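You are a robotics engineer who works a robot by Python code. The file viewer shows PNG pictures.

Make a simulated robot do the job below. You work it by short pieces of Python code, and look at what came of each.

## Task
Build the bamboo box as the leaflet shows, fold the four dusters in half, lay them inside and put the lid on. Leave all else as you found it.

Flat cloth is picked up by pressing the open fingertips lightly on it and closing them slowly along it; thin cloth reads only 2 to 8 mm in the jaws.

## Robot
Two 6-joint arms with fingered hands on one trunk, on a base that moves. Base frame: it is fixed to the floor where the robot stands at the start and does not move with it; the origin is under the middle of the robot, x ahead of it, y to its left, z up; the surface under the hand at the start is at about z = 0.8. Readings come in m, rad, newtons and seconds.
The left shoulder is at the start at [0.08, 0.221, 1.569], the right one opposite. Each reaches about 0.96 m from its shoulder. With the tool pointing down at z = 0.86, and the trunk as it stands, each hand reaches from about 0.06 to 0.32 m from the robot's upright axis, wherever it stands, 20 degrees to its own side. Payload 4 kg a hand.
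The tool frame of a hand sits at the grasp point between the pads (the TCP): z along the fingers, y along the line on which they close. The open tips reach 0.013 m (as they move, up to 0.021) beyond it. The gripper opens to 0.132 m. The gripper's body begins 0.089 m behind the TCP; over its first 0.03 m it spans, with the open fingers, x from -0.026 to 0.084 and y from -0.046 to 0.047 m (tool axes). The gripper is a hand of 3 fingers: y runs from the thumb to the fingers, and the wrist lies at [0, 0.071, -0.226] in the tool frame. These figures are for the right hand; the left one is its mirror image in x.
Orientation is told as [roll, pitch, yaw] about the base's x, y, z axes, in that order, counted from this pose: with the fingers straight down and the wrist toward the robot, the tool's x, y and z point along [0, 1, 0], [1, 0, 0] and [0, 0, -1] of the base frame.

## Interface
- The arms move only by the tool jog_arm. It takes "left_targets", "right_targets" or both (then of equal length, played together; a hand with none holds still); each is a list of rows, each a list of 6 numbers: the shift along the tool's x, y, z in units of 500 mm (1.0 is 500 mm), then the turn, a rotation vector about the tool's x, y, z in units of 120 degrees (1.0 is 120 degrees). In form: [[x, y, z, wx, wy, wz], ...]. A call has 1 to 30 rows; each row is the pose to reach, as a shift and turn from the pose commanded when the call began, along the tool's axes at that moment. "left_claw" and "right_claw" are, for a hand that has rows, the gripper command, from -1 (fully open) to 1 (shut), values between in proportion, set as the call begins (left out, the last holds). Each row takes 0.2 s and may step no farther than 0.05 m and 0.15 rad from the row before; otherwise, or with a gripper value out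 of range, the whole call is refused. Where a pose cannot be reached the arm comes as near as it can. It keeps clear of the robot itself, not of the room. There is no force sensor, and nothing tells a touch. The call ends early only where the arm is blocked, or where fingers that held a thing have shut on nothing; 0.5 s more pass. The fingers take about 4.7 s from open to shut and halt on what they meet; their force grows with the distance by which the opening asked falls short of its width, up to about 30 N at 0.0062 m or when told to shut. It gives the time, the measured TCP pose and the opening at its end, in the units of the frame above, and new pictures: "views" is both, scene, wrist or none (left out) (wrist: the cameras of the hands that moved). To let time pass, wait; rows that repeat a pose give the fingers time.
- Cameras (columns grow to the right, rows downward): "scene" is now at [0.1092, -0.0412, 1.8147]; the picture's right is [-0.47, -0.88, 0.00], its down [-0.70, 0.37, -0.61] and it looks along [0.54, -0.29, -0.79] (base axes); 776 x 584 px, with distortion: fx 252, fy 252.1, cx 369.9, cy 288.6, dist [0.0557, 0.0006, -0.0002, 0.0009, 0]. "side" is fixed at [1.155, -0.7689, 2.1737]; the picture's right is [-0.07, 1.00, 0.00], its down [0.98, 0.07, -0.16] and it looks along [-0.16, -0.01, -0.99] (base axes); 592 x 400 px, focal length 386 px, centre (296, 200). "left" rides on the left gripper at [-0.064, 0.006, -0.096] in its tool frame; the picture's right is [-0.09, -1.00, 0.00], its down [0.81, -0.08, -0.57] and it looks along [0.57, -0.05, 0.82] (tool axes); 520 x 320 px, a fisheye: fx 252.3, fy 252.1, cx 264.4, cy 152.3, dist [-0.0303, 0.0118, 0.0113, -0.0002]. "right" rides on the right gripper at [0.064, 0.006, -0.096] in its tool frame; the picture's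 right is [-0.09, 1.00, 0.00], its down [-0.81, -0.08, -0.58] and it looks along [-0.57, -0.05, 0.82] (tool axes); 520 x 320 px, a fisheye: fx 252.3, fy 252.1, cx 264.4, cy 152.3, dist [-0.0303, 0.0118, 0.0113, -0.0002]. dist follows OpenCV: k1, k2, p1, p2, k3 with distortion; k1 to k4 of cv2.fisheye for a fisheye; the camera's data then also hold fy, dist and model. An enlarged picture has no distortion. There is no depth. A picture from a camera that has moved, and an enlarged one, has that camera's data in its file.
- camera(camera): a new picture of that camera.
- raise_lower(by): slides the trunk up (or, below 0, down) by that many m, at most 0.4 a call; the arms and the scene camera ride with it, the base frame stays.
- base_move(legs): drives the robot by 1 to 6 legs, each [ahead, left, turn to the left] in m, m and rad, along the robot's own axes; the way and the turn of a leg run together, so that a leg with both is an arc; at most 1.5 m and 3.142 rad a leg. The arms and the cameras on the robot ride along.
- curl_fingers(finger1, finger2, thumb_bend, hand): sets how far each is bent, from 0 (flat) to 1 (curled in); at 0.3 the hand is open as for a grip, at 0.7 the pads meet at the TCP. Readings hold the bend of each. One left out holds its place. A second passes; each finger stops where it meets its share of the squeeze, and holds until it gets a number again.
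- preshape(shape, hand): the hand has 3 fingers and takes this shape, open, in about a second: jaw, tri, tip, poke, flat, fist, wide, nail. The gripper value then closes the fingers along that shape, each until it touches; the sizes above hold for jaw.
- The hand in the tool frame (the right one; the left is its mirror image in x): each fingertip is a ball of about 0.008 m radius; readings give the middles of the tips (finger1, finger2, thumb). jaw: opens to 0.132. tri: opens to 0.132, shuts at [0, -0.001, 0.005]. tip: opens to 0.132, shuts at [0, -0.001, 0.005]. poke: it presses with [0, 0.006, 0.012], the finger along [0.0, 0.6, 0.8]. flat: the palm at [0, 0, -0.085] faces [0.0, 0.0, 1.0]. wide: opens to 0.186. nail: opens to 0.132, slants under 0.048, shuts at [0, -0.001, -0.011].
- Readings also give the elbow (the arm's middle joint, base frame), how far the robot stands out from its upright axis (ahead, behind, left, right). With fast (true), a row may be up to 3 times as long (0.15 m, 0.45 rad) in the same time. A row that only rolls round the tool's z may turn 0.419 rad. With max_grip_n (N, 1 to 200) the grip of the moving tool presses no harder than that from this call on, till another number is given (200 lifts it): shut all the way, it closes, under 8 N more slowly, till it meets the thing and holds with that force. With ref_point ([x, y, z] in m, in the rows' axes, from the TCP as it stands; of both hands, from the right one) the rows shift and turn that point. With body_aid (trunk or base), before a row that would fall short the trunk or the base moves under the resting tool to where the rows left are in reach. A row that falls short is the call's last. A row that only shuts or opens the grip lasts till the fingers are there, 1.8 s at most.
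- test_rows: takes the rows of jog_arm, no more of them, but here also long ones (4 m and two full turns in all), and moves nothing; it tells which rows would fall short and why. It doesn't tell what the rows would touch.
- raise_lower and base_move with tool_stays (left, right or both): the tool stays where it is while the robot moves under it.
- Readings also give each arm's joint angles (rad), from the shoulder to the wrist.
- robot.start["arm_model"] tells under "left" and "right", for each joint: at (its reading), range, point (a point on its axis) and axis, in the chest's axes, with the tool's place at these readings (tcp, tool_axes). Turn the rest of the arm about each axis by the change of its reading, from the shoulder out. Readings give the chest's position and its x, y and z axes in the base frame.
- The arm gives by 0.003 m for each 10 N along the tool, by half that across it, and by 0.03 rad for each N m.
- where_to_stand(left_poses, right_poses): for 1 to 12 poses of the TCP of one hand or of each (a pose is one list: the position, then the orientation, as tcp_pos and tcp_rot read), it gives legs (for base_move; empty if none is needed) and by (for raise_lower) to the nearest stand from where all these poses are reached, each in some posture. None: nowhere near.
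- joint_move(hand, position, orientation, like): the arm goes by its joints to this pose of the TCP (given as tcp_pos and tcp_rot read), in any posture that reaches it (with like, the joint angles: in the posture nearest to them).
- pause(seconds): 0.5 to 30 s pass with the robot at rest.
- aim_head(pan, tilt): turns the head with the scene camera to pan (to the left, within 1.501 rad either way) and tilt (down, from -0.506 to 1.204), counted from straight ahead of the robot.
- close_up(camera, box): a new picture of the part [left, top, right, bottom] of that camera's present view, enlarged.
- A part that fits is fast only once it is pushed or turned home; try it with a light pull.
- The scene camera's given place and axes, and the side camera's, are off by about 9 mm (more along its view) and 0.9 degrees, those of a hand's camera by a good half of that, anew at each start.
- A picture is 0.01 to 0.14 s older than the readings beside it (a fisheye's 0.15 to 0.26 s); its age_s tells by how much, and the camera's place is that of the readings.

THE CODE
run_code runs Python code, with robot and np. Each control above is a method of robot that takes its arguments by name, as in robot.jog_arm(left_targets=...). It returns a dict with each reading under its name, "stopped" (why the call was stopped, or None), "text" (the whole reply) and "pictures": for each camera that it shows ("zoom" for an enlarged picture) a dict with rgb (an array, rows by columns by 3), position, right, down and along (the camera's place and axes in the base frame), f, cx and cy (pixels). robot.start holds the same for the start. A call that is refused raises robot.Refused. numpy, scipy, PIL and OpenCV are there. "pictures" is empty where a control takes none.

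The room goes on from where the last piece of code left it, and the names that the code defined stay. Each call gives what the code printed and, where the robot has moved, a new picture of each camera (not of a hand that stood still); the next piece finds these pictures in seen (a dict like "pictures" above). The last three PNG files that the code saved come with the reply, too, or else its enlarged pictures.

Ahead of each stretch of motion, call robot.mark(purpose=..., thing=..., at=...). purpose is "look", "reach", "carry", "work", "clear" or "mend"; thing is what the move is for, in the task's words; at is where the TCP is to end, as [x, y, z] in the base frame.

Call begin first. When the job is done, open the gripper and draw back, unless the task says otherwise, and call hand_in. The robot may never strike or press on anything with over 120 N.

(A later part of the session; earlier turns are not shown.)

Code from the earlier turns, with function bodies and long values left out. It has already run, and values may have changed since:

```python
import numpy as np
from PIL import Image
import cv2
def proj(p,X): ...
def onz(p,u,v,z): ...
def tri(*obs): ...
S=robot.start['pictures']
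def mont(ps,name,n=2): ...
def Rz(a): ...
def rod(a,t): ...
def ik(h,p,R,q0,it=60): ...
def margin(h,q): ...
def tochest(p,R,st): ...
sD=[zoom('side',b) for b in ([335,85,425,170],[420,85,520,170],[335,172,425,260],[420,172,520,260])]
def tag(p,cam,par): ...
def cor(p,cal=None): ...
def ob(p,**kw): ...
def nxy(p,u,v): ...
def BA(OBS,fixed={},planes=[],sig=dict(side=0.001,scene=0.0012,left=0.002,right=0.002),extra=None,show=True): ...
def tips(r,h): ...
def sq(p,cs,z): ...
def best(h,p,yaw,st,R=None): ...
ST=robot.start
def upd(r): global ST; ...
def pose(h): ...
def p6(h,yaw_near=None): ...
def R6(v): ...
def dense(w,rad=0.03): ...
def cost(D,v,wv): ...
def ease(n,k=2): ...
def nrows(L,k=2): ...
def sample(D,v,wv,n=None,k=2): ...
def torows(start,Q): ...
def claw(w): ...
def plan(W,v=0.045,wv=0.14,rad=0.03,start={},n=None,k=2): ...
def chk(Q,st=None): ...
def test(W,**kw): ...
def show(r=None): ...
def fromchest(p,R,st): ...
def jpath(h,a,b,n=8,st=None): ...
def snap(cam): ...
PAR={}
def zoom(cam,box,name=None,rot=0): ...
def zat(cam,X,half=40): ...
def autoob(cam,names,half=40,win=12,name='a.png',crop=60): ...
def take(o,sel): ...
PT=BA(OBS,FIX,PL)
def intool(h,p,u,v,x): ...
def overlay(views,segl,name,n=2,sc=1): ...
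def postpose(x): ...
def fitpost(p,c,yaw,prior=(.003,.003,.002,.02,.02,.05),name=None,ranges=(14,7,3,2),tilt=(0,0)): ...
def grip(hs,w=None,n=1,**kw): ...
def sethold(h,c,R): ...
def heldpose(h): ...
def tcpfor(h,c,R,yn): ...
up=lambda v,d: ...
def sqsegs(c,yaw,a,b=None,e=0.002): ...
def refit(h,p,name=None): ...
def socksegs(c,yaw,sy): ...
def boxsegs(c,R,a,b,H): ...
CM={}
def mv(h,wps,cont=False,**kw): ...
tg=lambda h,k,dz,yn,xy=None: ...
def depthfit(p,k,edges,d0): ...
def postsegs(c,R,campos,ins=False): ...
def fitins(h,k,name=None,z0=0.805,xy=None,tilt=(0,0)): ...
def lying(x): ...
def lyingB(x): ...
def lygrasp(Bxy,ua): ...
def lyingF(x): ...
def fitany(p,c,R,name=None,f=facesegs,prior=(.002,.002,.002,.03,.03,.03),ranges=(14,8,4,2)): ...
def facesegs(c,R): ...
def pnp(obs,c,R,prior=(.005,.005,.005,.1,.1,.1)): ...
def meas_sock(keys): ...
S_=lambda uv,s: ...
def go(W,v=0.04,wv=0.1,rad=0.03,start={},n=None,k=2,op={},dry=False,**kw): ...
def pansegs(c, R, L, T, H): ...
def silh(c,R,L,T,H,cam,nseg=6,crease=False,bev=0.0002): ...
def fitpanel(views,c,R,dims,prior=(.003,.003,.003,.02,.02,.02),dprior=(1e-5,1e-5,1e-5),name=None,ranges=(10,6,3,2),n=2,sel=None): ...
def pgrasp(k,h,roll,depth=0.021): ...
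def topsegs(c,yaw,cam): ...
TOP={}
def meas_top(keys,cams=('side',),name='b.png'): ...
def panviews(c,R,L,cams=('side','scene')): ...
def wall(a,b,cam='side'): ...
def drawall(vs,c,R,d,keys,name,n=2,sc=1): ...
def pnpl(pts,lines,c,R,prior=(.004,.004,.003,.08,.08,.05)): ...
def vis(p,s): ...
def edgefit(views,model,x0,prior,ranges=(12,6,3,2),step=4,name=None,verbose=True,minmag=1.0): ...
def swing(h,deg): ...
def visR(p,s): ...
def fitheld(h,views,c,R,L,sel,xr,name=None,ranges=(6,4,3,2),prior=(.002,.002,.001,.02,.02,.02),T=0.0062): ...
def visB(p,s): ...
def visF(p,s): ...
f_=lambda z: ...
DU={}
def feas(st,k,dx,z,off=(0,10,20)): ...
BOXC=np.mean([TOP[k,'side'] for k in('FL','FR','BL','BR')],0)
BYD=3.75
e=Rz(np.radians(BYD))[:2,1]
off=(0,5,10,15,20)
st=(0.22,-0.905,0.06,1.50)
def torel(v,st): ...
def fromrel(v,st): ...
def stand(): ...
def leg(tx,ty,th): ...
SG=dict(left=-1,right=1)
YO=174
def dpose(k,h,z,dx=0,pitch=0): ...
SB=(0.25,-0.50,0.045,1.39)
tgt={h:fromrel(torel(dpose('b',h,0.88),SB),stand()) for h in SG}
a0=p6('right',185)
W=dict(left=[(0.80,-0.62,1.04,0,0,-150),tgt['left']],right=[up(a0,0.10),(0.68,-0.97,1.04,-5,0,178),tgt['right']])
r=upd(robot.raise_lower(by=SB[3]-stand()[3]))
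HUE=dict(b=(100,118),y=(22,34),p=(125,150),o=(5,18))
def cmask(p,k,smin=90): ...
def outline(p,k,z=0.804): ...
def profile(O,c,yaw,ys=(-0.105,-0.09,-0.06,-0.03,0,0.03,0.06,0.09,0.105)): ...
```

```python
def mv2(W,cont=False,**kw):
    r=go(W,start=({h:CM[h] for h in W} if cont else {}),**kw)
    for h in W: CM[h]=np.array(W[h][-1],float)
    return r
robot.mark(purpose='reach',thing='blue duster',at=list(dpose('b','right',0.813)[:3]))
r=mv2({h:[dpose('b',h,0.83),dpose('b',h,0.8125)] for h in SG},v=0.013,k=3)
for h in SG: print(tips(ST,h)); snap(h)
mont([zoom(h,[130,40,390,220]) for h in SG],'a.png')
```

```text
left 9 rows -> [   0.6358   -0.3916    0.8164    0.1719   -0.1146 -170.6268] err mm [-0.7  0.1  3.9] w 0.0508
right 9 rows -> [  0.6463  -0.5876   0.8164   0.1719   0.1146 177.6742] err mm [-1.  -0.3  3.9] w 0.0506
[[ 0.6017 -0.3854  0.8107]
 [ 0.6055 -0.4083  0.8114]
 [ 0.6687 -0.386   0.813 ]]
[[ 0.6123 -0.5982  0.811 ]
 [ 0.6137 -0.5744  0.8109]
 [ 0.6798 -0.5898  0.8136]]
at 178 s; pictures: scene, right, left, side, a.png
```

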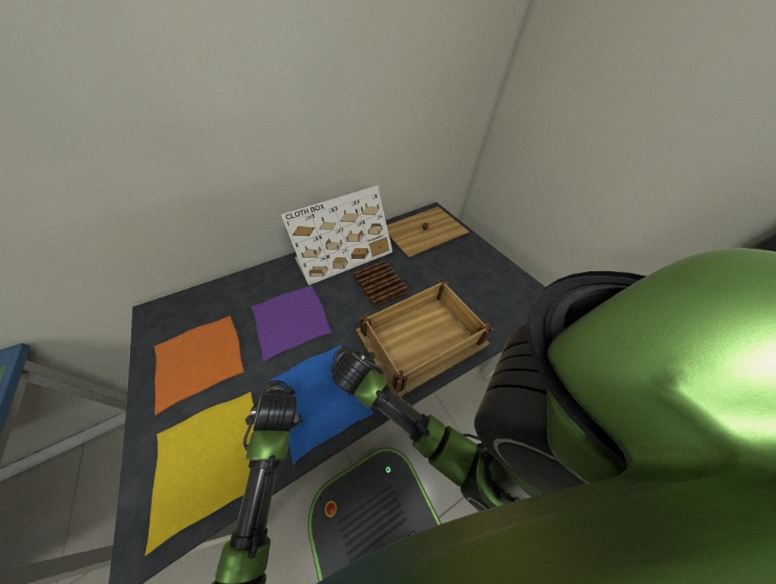

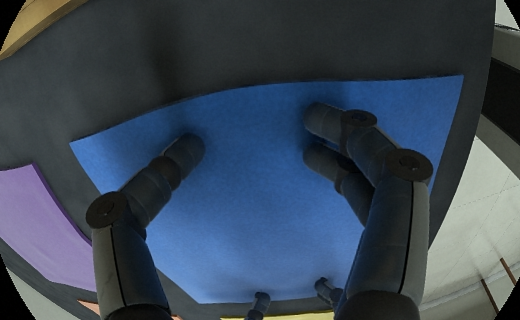

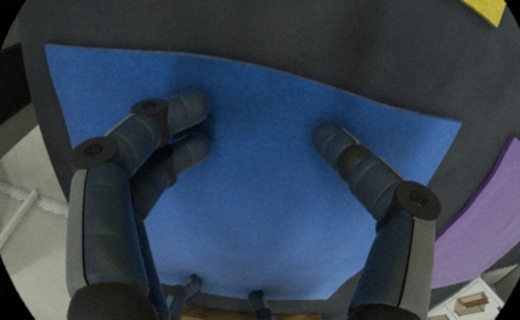

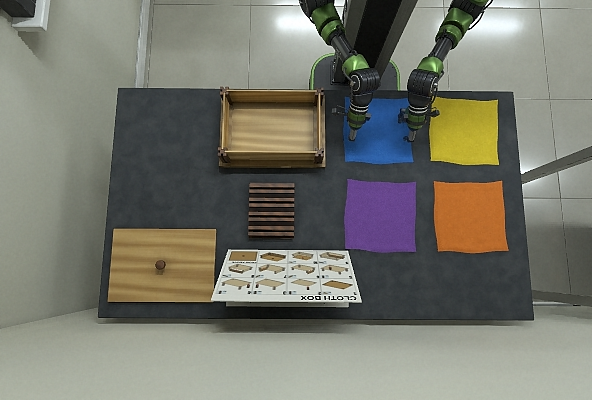

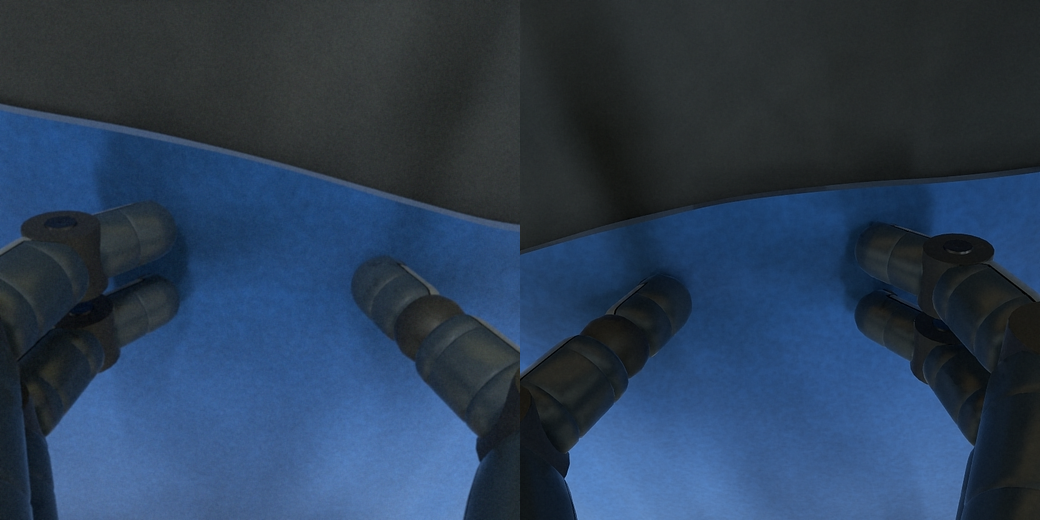

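```python
robot.mark(purpose='work',thing='pinch blue duster along its middle',at=list(dpose('b','right',0.815)[:3]))
r=mv2({h:[up(CM[h],0.002)]*1 for h in SG},cont=True,n=2,k=0.1,op=dict(left=0,right=0),max_grip_n=15) if False else None
rows={h+'_targets':[[0,0,-0.002/0.5,0,0,0]]*10 for h in SG}
r=upd(robot.jog_arm(**rows,left_claw=1.0,right_claw=1.0,max_grip_n=15)); show()
for h in SG: CM[h]=up(CM[h],0.002); print(r[h+'_fingertips']); snap(h)
mont([zoom(h,[130,40,390,220]) for h in SG],'a.png')
snap('side'); zoom('side',[330,85,440,175],'b.png')
```

```text
t 180.6 stopped None
left [ 0.6358 -0.3919  0.8158] [   0.11    0.17 -170.51] w 0.0152 q [-0.522, -0.283, 0.0, 2.026, -0.431, -1.183, -2.445]
right [ 0.6454 -0.5872  0.8158] [  0.11   0.   177.62] w 0.0163 q [-0.473, -0.295, 0.0, 2.037, -0.382, -1.154, -2.536]
[[-0.0119, 0.0112, 0.0032], [0.0121, 0.012, 0.003], [0.0001, -0.0091, 0.0008]]
[[0.0118, 0.0211, 0.0037], [-0.0117, 0.0166, 0.0023], [-0.0001, -0.0009, -0.0009]]
at 181 s; pictures: scene, right, left, side, a.png, b.png
```

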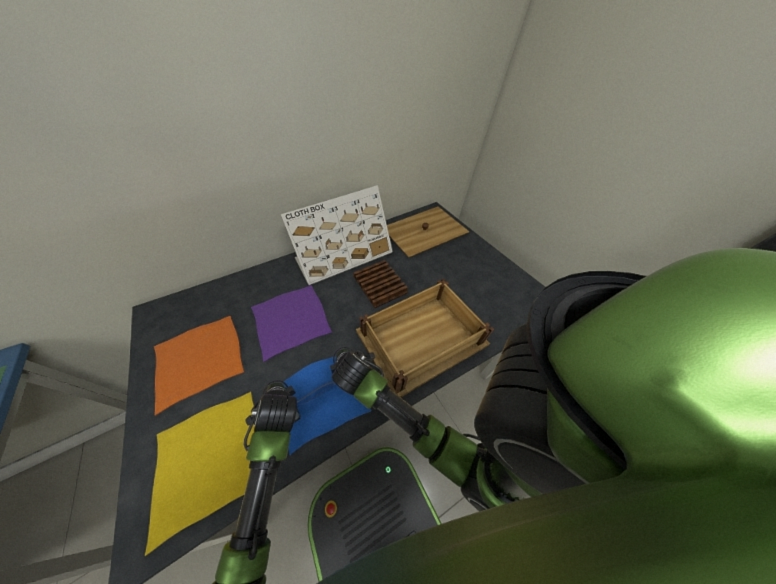

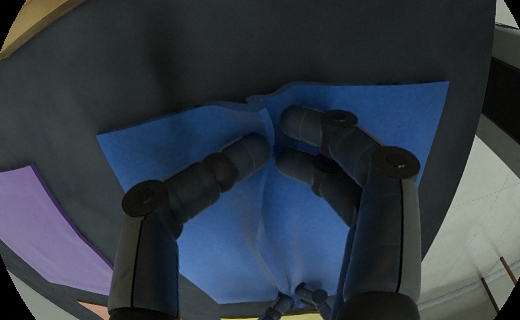

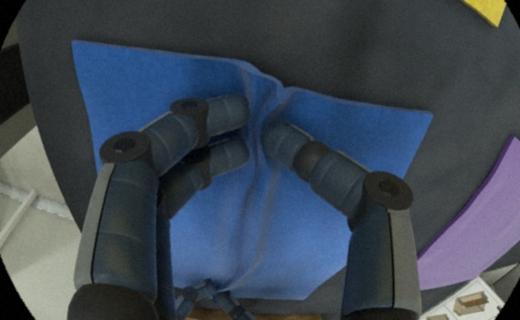

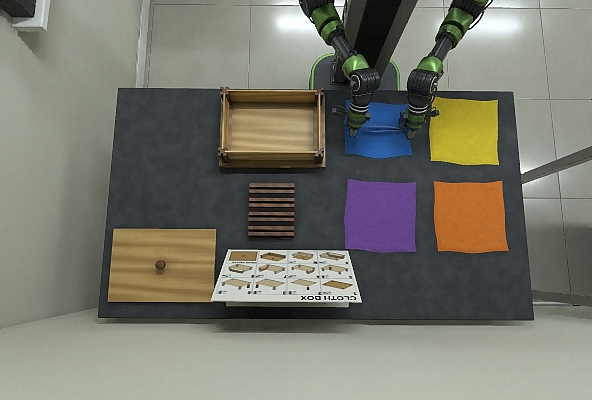

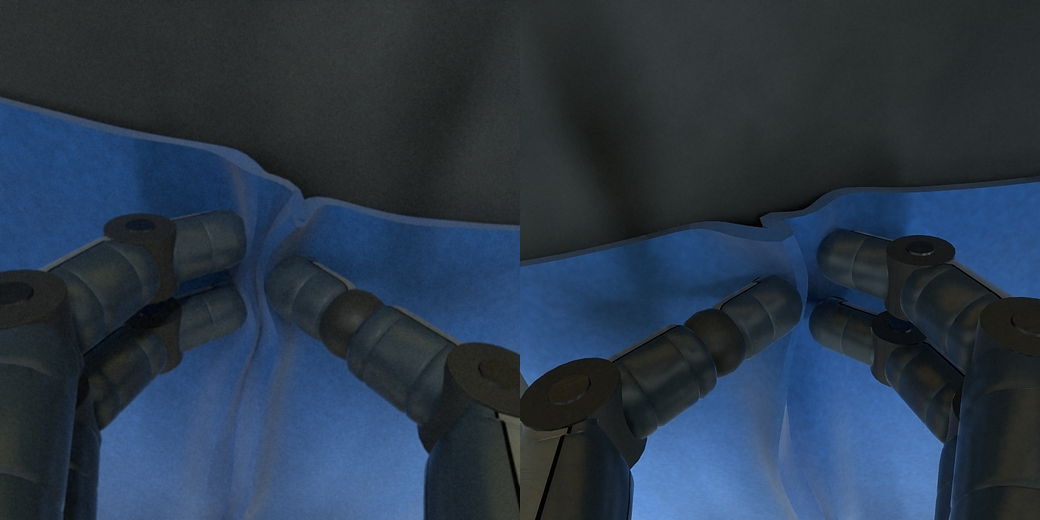

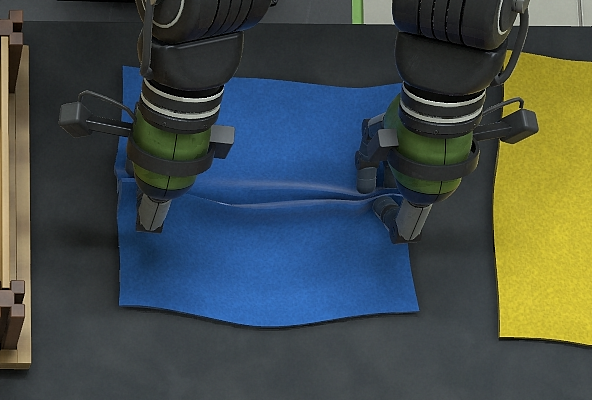

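```python
robot.mark(purpose='work',thing='fold blue duster in half',at=list(dpose('b','right',0.945)[:3]))
r=mv2({h:[up(CM[h],0.13)] for h in SG},cont=True,v=0.014,k=3)
for h in SG: print(r[h+'_fingertips']); snap(h)
snap('side'); snap('scene')
mont([zoom(h,[100,0,420,320]) for h in SG],'a.png')
zoom('side',[330,75,440,165],'b.png'); zoom('scene',[240,330,400,470],'c.png')
```

```text
left 13 rows -> [   0.6364   -0.3917    0.9435    0.        0.1719 -170.6268] err mm [-0.1 -0.  -1. ] w 0.011
right 13 rows -> [  0.6468  -0.5872   0.944    0.1146   0.     177.6742] err mm [-0.5  0.1 -0.5] w 0.0068
[[-0.0112, 0.0106, 0.0045], [0.0118, 0.0112, 0.0039], [0.0001, -0.0092, 0.0023]]
[[0.0124, 0.0174, 0.0048], [-0.0124, 0.0166, 0.0044], [-0.0001, 0.0, 0.0012]]
at 186 s; pictures: scene, right, left, side, a.png, b.png, c.png
```

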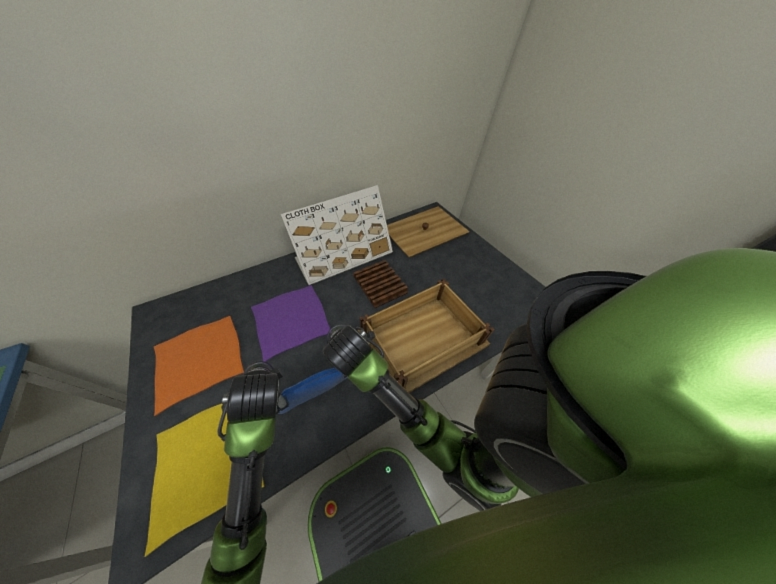

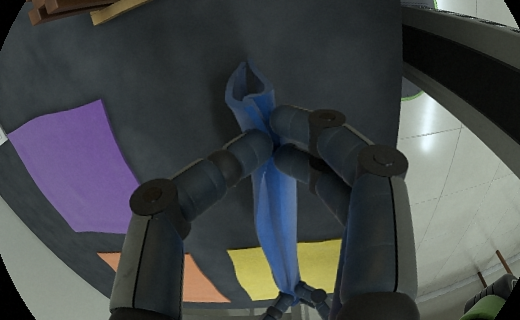

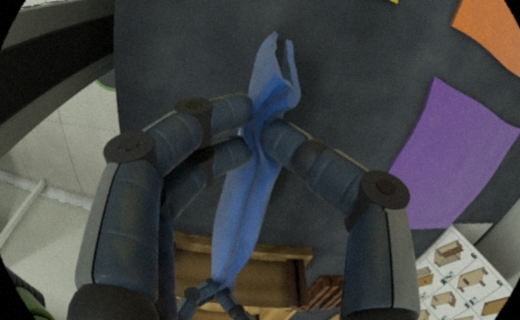

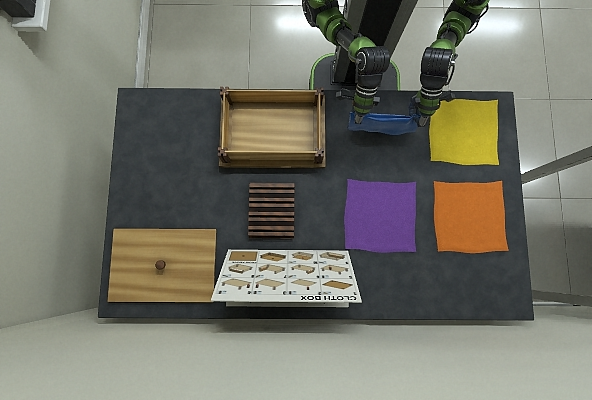

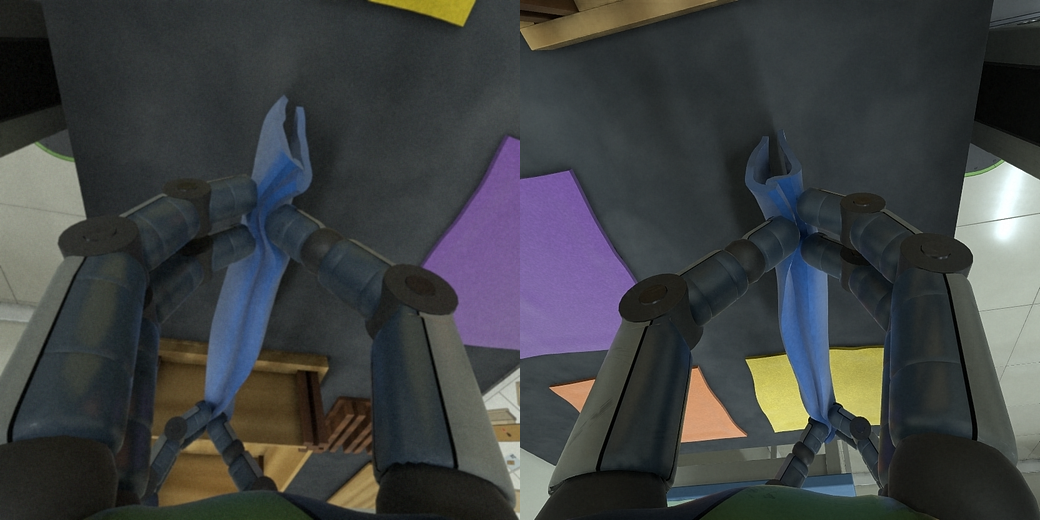

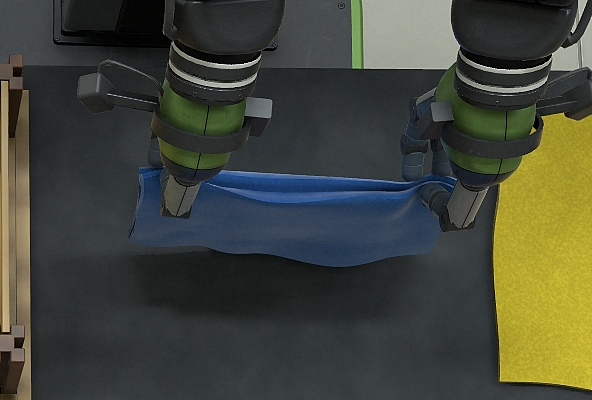

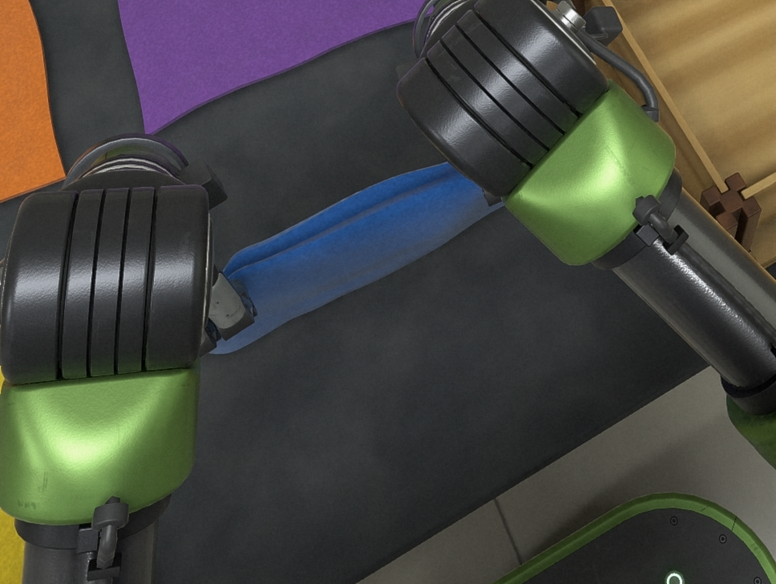

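```python
hl,hr=[zoom(h,[100,0,420,320]) for h in SG]; sb=zoom('side',[330,75,440,165])
print('left far',tri((cor(hl),302,107),(cor(sb),437,250)),'right far',tri((cor(hr),247,136),(cor(sb),129,240)))
print(onz(cor(hl),285,96,0.83),onz(cor(hr),262,130,0.83))
mont([zoom('left',[225,15,325,115]),zoom('right',[200,40,300,140])],'a.png')
```

```text
left far (array([ 0.6519, -0.3583,  0.8473]), [0.0012019927902104323, 0.0012019927902105418]) right far (array([ 0.6558, -0.6041,  0.8305]), [2.3778465899629746e-05, 2.37784658996923e-05])
[ 0.6406 -0.3581  0.83  ] [ 0.6444 -0.6066  0.83  ]
at 186 s; pictures: a.png
```

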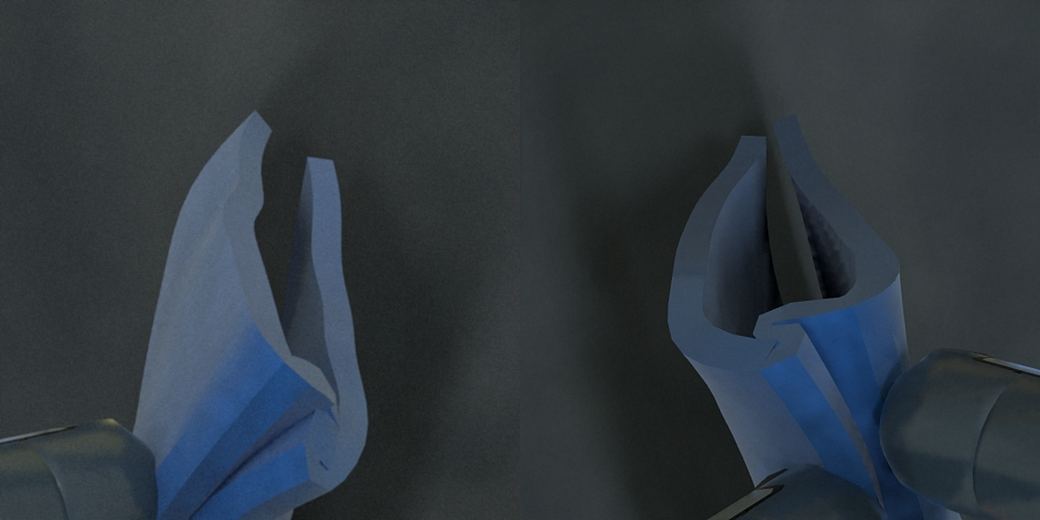

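```python
robot.mark(purpose='work',thing='fold blue duster in half',at=list(dpose('b','right',0.826,0.125)[:3]))
r=mv2({h:[dpose('b',h,0.905,0.008),dpose('b',h,0.85,0.075),dpose('b',h,0.826,0.125)] for h in SG},v=0.014,k=3,rad=0.02)
for h in SG: snap(h)
mont([zoom(h,[100,0,420,320]) for h in SG],'a.png'); snap('side'); zoom('side',[330,95,440,185],'b.png')
```

```text
left 16 rows -> [   0.7604   -0.3839    0.8254   -0.1146   -0.1146 -170.1112] err mm [-0.9  0.  -0.6] w 0.011
right 16 rows -> [  0.7714  -0.5799   0.8262   0.1146  -0.1146 177.6742] err mm [-0.7 -0.4  0.2] w 0.0068
at 190 s; pictures: scene, right, left, side, a.png, b.png
```

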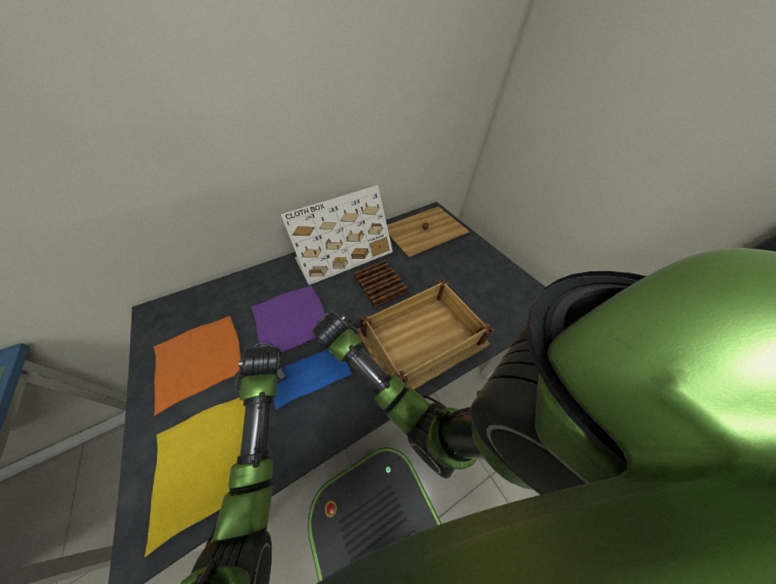

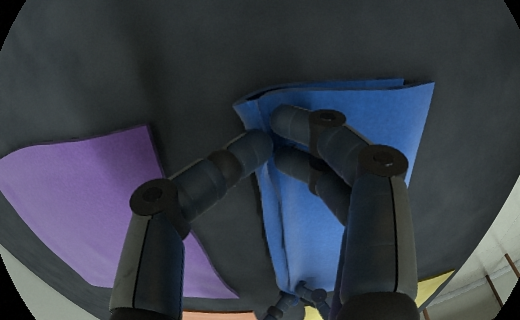

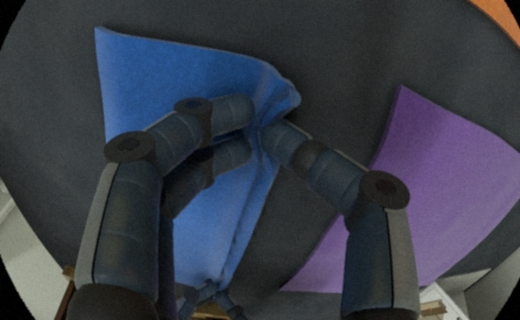

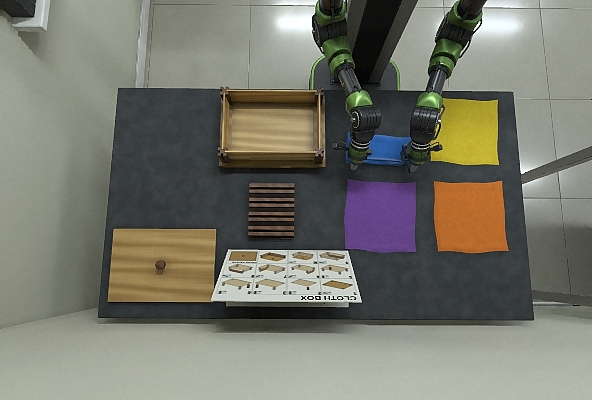

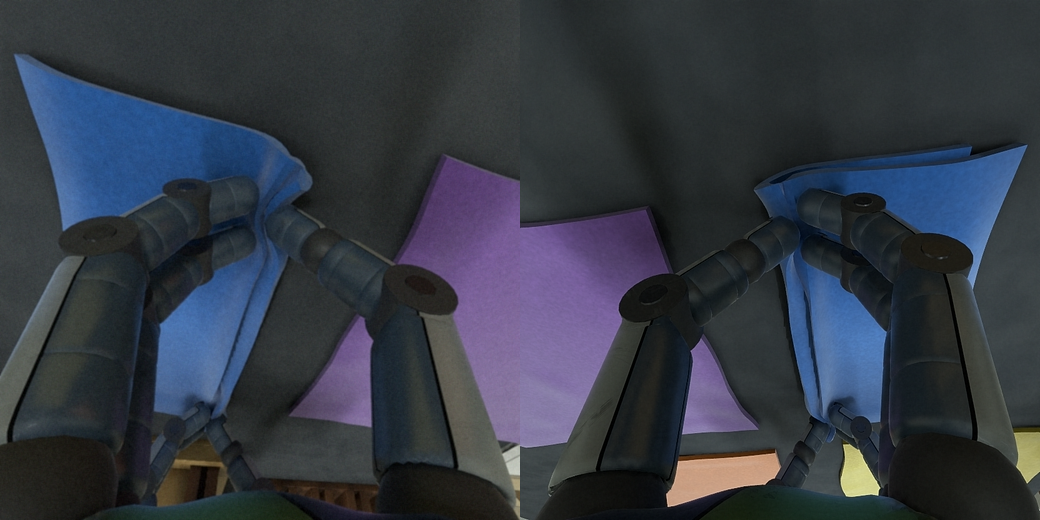

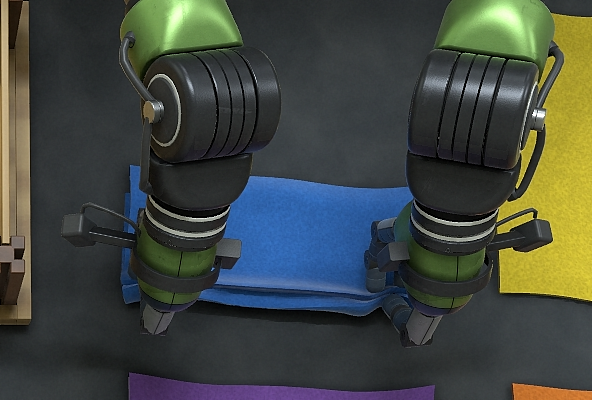

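```python
robot.mark(purpose='clear',thing='blue duster',at=list(dpose('b','right',0.87,0.125)[:3]))
r=grip(['left','right'],0.035)
robot.mark(purpose='reach',thing='purple duster',at=list(dpose('p','right',0.86)[:3]))
r=mv2({h:[up(p6(h,SG[h]*175),0.05),dpose('p',h,0.885),dpose('p',h,0.86)] for h in SG},v=0.03,k=3,op=dict(left=0.045,right=0.045))
for c in S: snap(c)
sb=zoom('scene',[255,335,385,425],'a.png'); sc_=zoom('side',[330,115,430,185],'b.png')
```

```text
left w 0.0356 [   0.7609   -0.3835    0.8255   -0.1146    0.     -170.1112] [[-0.0117, 0.0264, 0.005], [0.0119, 0.0264, 0.0046], [0.0, -0.0272, 0.0039]] None
right w 0.0361 [  0.7719  -0.5797   0.8257   0.1146   0.     177.6742] [[0.0125, 0.0256, 0.0049], [-0.0115, 0.0255, 0.0049], [0.0001, -0.0266, 0.0034]] None
left 12 rows -> [   0.9597   -0.3729    0.8596    0.4011   -0.2865 -172.5176] err mm [ 0.3 -0.9 -0.4] w 0.0451
right 12 rows -> [  0.9633  -0.5683   0.8598  -0.1146  -0.1146 175.3824] err mm [-0.1 -1.1 -0.2] w 0.0449
at 194 s; pictures: scene, right, left, side, a.png, b.png
```

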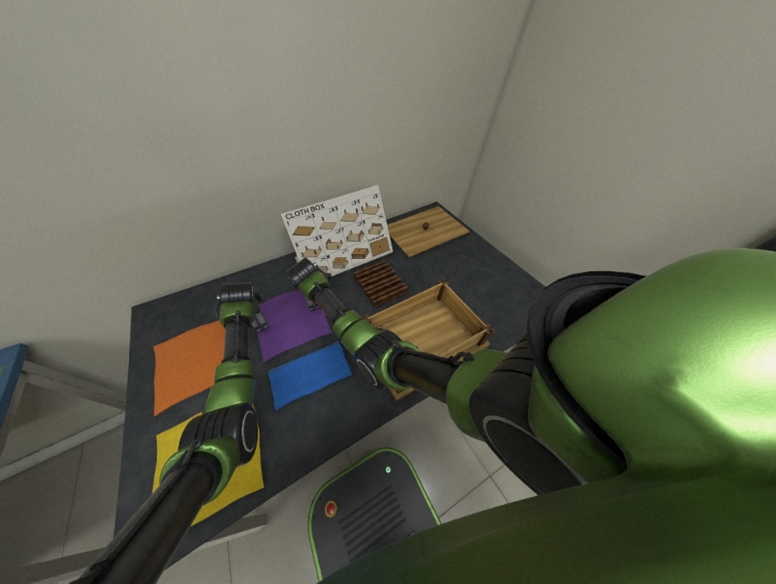

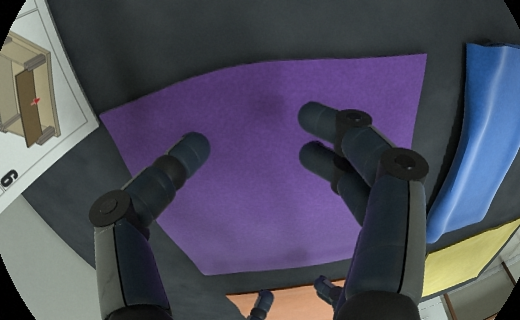

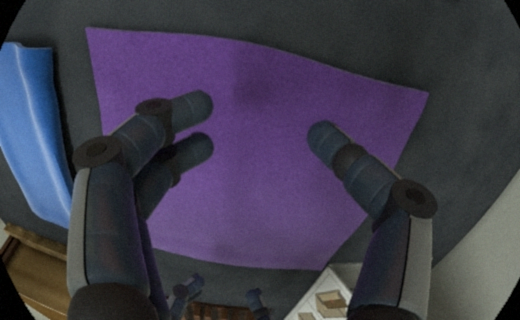

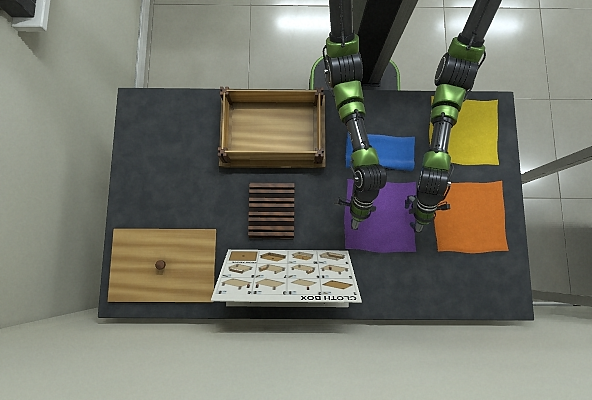

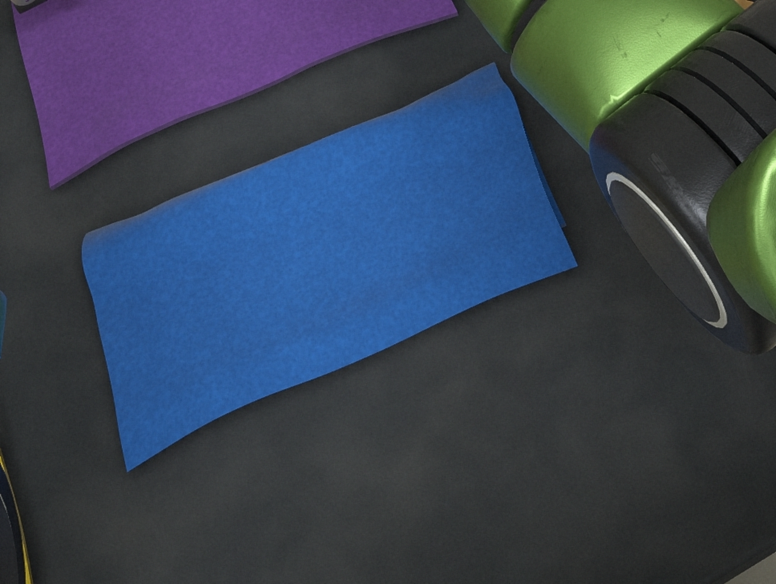

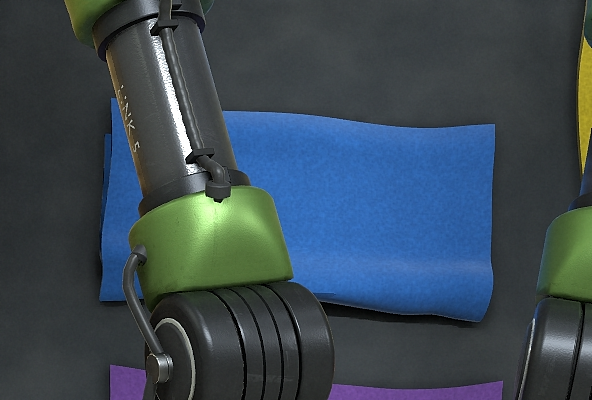

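```python
print('top NR',tri((cor(sb),577,266),(cor(sc_),112,98)),'top NL',tri((cor(sb),127,471),(cor(sc_),495,124)),'bot R',tri((cor(sb),565,226),(cor(sc_),104,134)))
print('fold',[onz(cor(sc_),u,v,0.81) for u,v in[(100,301),(340,303),(420,316),(483,322)]])
f1=zoom('right',[440,10,520,110]); f2=zoom('left',[0,10,90,100]); f3=zoom('right',[400,170,500,270]); f4=zoom('left',[10,150,110,250]); mont([f1,f2,f3,f4],'a.png')
```

```text
top NR (array([ 0.6579, -0.5988,  0.8035]), [0.00011456281537056956, 0.00011456281537044169]) top NL (array([ 0.6579, -0.3507,  0.8042]), [5.358642397946162e-05, 5.358642397929961e-05]) bot R (array([ 0.6821, -0.602 ,  0.8018]), [0.0007363278305845387, 0.0007363278305846973])
fold [array([ 0.7953, -0.6008,  0.81  ]), array([ 0.7858, -0.4486,  0.81  ]), array([ 0.7906, -0.3977,  0.81  ]), array([ 0.7917, -0.3577,  0.81  ])]
at 194 s; pictures: a.png
```

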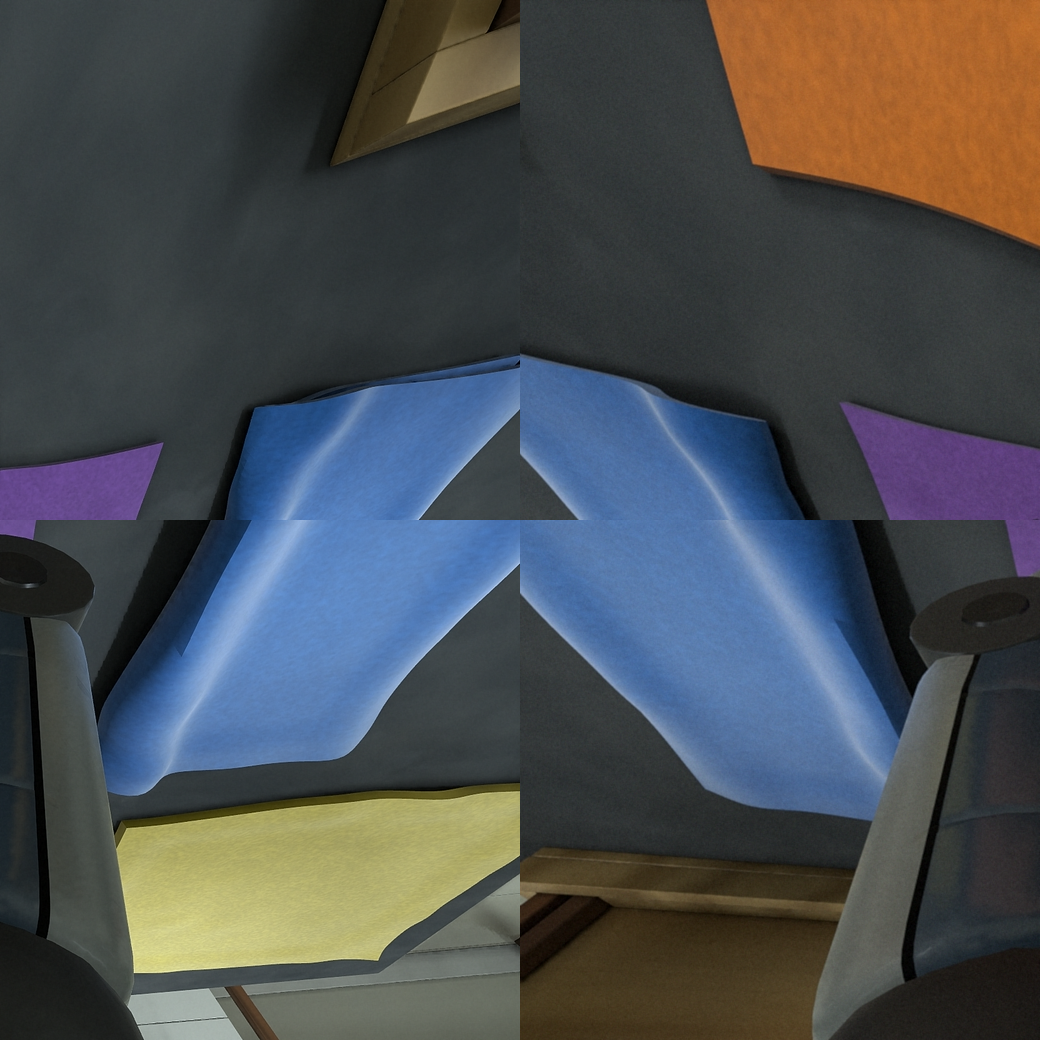

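```python
def pinch(W,ztouch,press=0.0018,n=9):
    r=mv2({h:[np.r_[W[h][:2],ztouch+0.012,W[h][3:]],np.r_[W[h][:2],ztouch-press,W[h][3:]]] for h in W},v=0.011,k=3)
    r=upd(robot.jog_arm(**{h+'_targets':[[0]*6]*n for h in W},**{h+'_claw':1.0 for h in W},max_grip_n=15))
    for h in W: print(h,'w',r[h+'_gripper_width'],p6(h)[:3],r[h+'_fingertips'])
    return r
robot.mark(purpose='work',thing='pinch purple duster along its middle',at=list(dpose('p','right',0.815,-0.011)[:3]))
r=pinch({h:dpose('p',h,0,-0.011) for h in SG},0.8168)
for h in SG: snap(h)
mont([zoom(h,[130,40,390,220]) for h in SG],'a.png')
```

```text
left 8 rows -> [   0.9483   -0.3725    0.8177    0.        0.     -172.5176] err mm [-0.1 -0.2  2.7] w 0.0453
right 8 rows -> [  0.9527  -0.5682   0.8174  -0.1146  -0.1146 175.3824] err mm [ 0.3 -0.7  2.4] w 0.0449
left w 0.0 [ 0.9474 -0.3732  0.8178] [[-0.0124, 0.0148, 0.0046], [0.0122, 0.0123, 0.0058], [-0.0001, -0.002, 0.0024]]
right w 0.0 [ 0.9521 -0.5676  0.8174] [[0.0118, 0.0112, 0.0055], [-0.0126, 0.0111, 0.0058], [0.0002, -0.0075, 0.0043]]
at 200 s; pictures: scene, right, left, side, a.png
```

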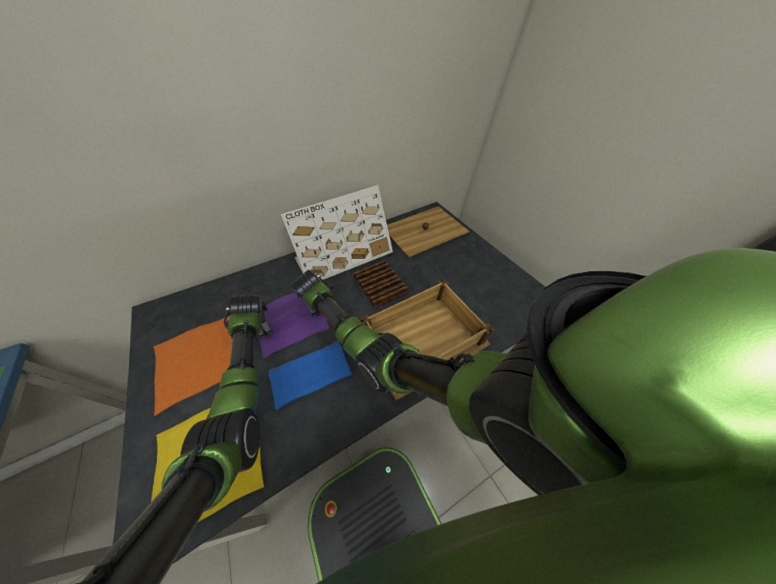

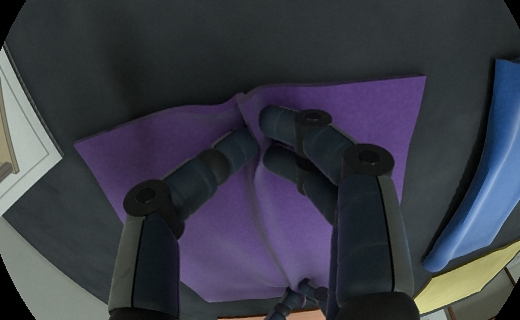

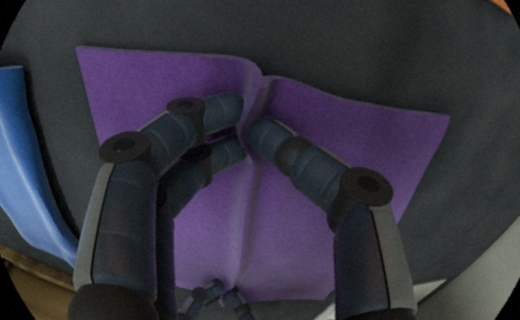

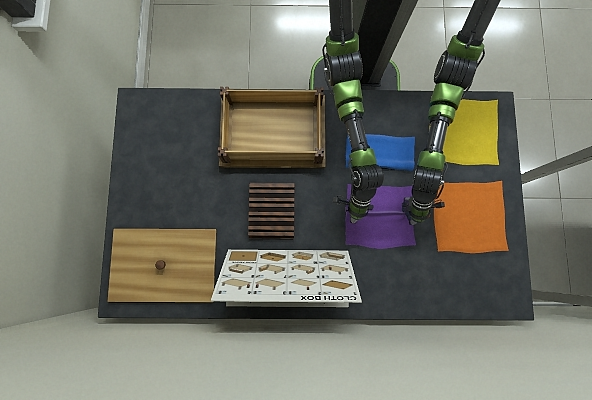

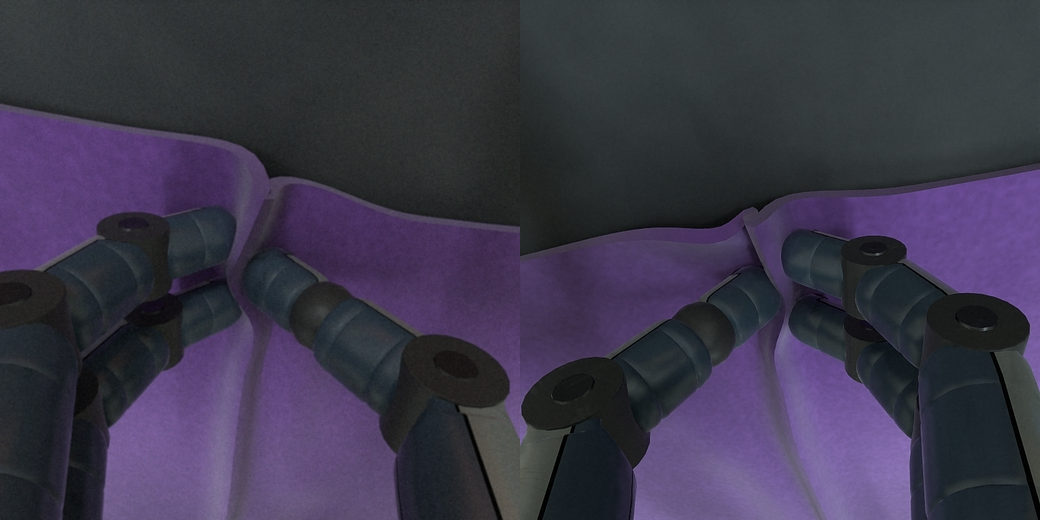

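```python
robot.mark(purpose='work',thing='fold purple duster in half',at=list(dpose('p','right',0.945,-0.09)[:3]))
r=mv2({h:[up(CM[h],0.135),dpose('p',h,0.945,-0.095)] for h in SG},cont=True,v=0.016,k=3,rad=0.03)
for h in SG: print(r[h+'_fingertips']); snap(h)
snap('side'); hl=zoom('left',[190,0,350,160]); hr=zoom('right',[170,10,330,170]); mont([hl,hr],'a.png'); sb=zoom('side',[330,130,440,220],'b.png')
```

```text
left 16 rows -> [   0.8643   -0.3754    0.9453   -0.2865    0.1146 -172.5176] err mm [-0.1 -0.7  0.3] w 0.0
right 16 rows -> [  0.8691  -0.5704   0.9454  -0.2292  -0.1146 175.3824] err mm [ 0.7 -0.5  0.4] w 0.0
[[-0.0123, 0.0145, 0.0055], [0.0122, 0.0123, 0.0058], [-0.0001, -0.002, 0.0024]]
[[0.0123, 0.0101, 0.0043], [-0.0126, 0.0111, 0.0058], [0.0002, -0.0075, 0.0043]]
at 205 s; pictures: scene, right, left, side, a.png, b.png
```

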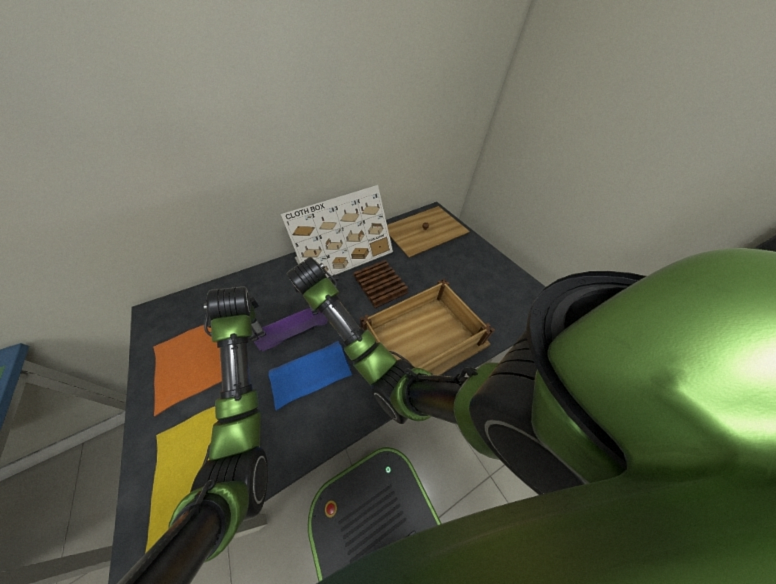

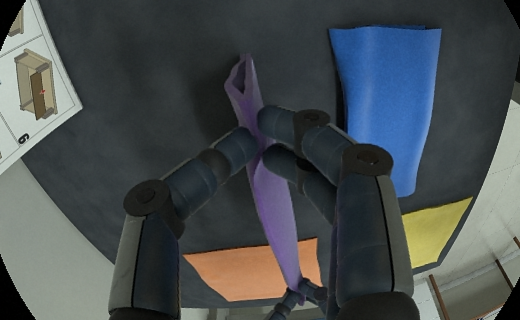

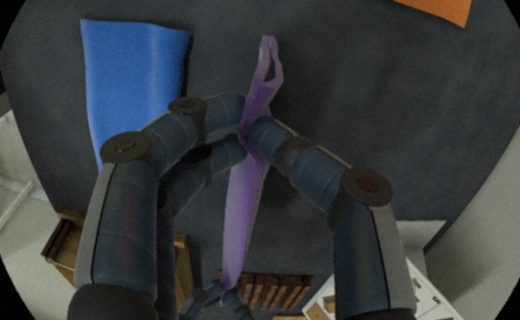

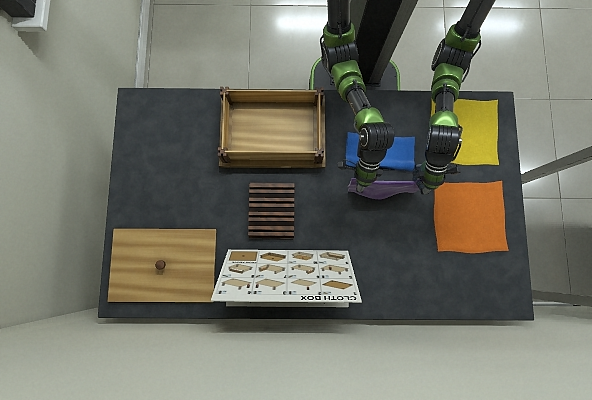

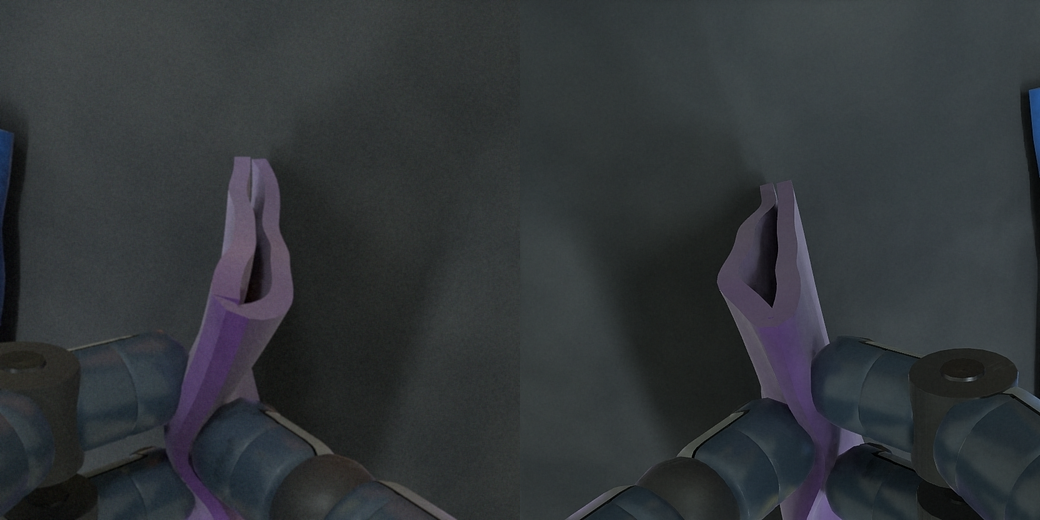

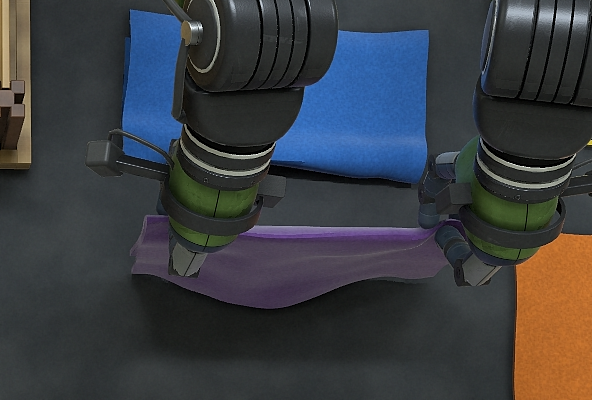

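```python
show()
print(stand())
print(DU)
```

```text
t 204.2 stopped None
left [ 0.8643 -0.3754  0.9453] [  -0.29    0.11 -172.52] w 0.0 q [-0.272, 0.34, 0.0, 1.707, -0.239, -1.384, -2.819]
right [ 0.8691 -0.5704  0.9454] [ -0.23  -0.11 175.38] w 0.0 q [-0.279, 0.337, 0.0, 1.714, -0.255, -1.396, -2.78]
(0.2543, -0.4998, np.float64(0.042113010570306954), 1.3902)
{'b': {'c': array([ 0.6381, -0.4851]), 'yaw': np.float64(3.55361566770965), 'w': np.float64(0.24862265280855955), 'left': array([ 0.6365, -0.3917]), 'right': array([ 0.6473, -0.5873])}, 'y': {'c': array([ 0.6183, -0.1656]), 'yaw': np.float64(0.5277767023819706), 'w': np.float64(0.2493049667393404), 'left': array([ 0.6216, -0.0757]), 'right': array([ 0.6226, -0.2665])}, 'p': {'c': array([ 0.9572, -0.4649]), 'yaw': np.float64(1.6203407026672778), 'w': np.float64(0.24844004386757446), 'left': array([ 0.9594, -0.372 ]), 'right': array([ 0.9634, -0.5672])}, 'o': {'c': array([ 0.9373, -0.146 ]), 'yaw': np.float64(4.743849879175315), 'w': np.float64(0.24966156268808032), 'left': array([ 0.9345, -0.0544]), 'right': array([ 0.9489, -0.2474])}, 'box': {'c': array([ 0.6744, -0.8755]), 'yaw': 3.75, 'left': array([ 0.6683, -0.7832]), 'right': array([ 0.6804, -0.9678])}}
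at 205 s; pictures: none, as the robot has not moved
```

```python
a=snap('scene'); Image.fromarray(a['rgb']).save('a.png')
b=snap('side'); Image.fromarray(b['rgb']).resize((1184,800)).save('b.png')
c=zat('scene',np.array([0.87,-0.47,0.88]),70); Image.fromarray(c['rgb']).save('c.png')
```

```text
at 205 s; pictures: a.png, b.png, c.png
```

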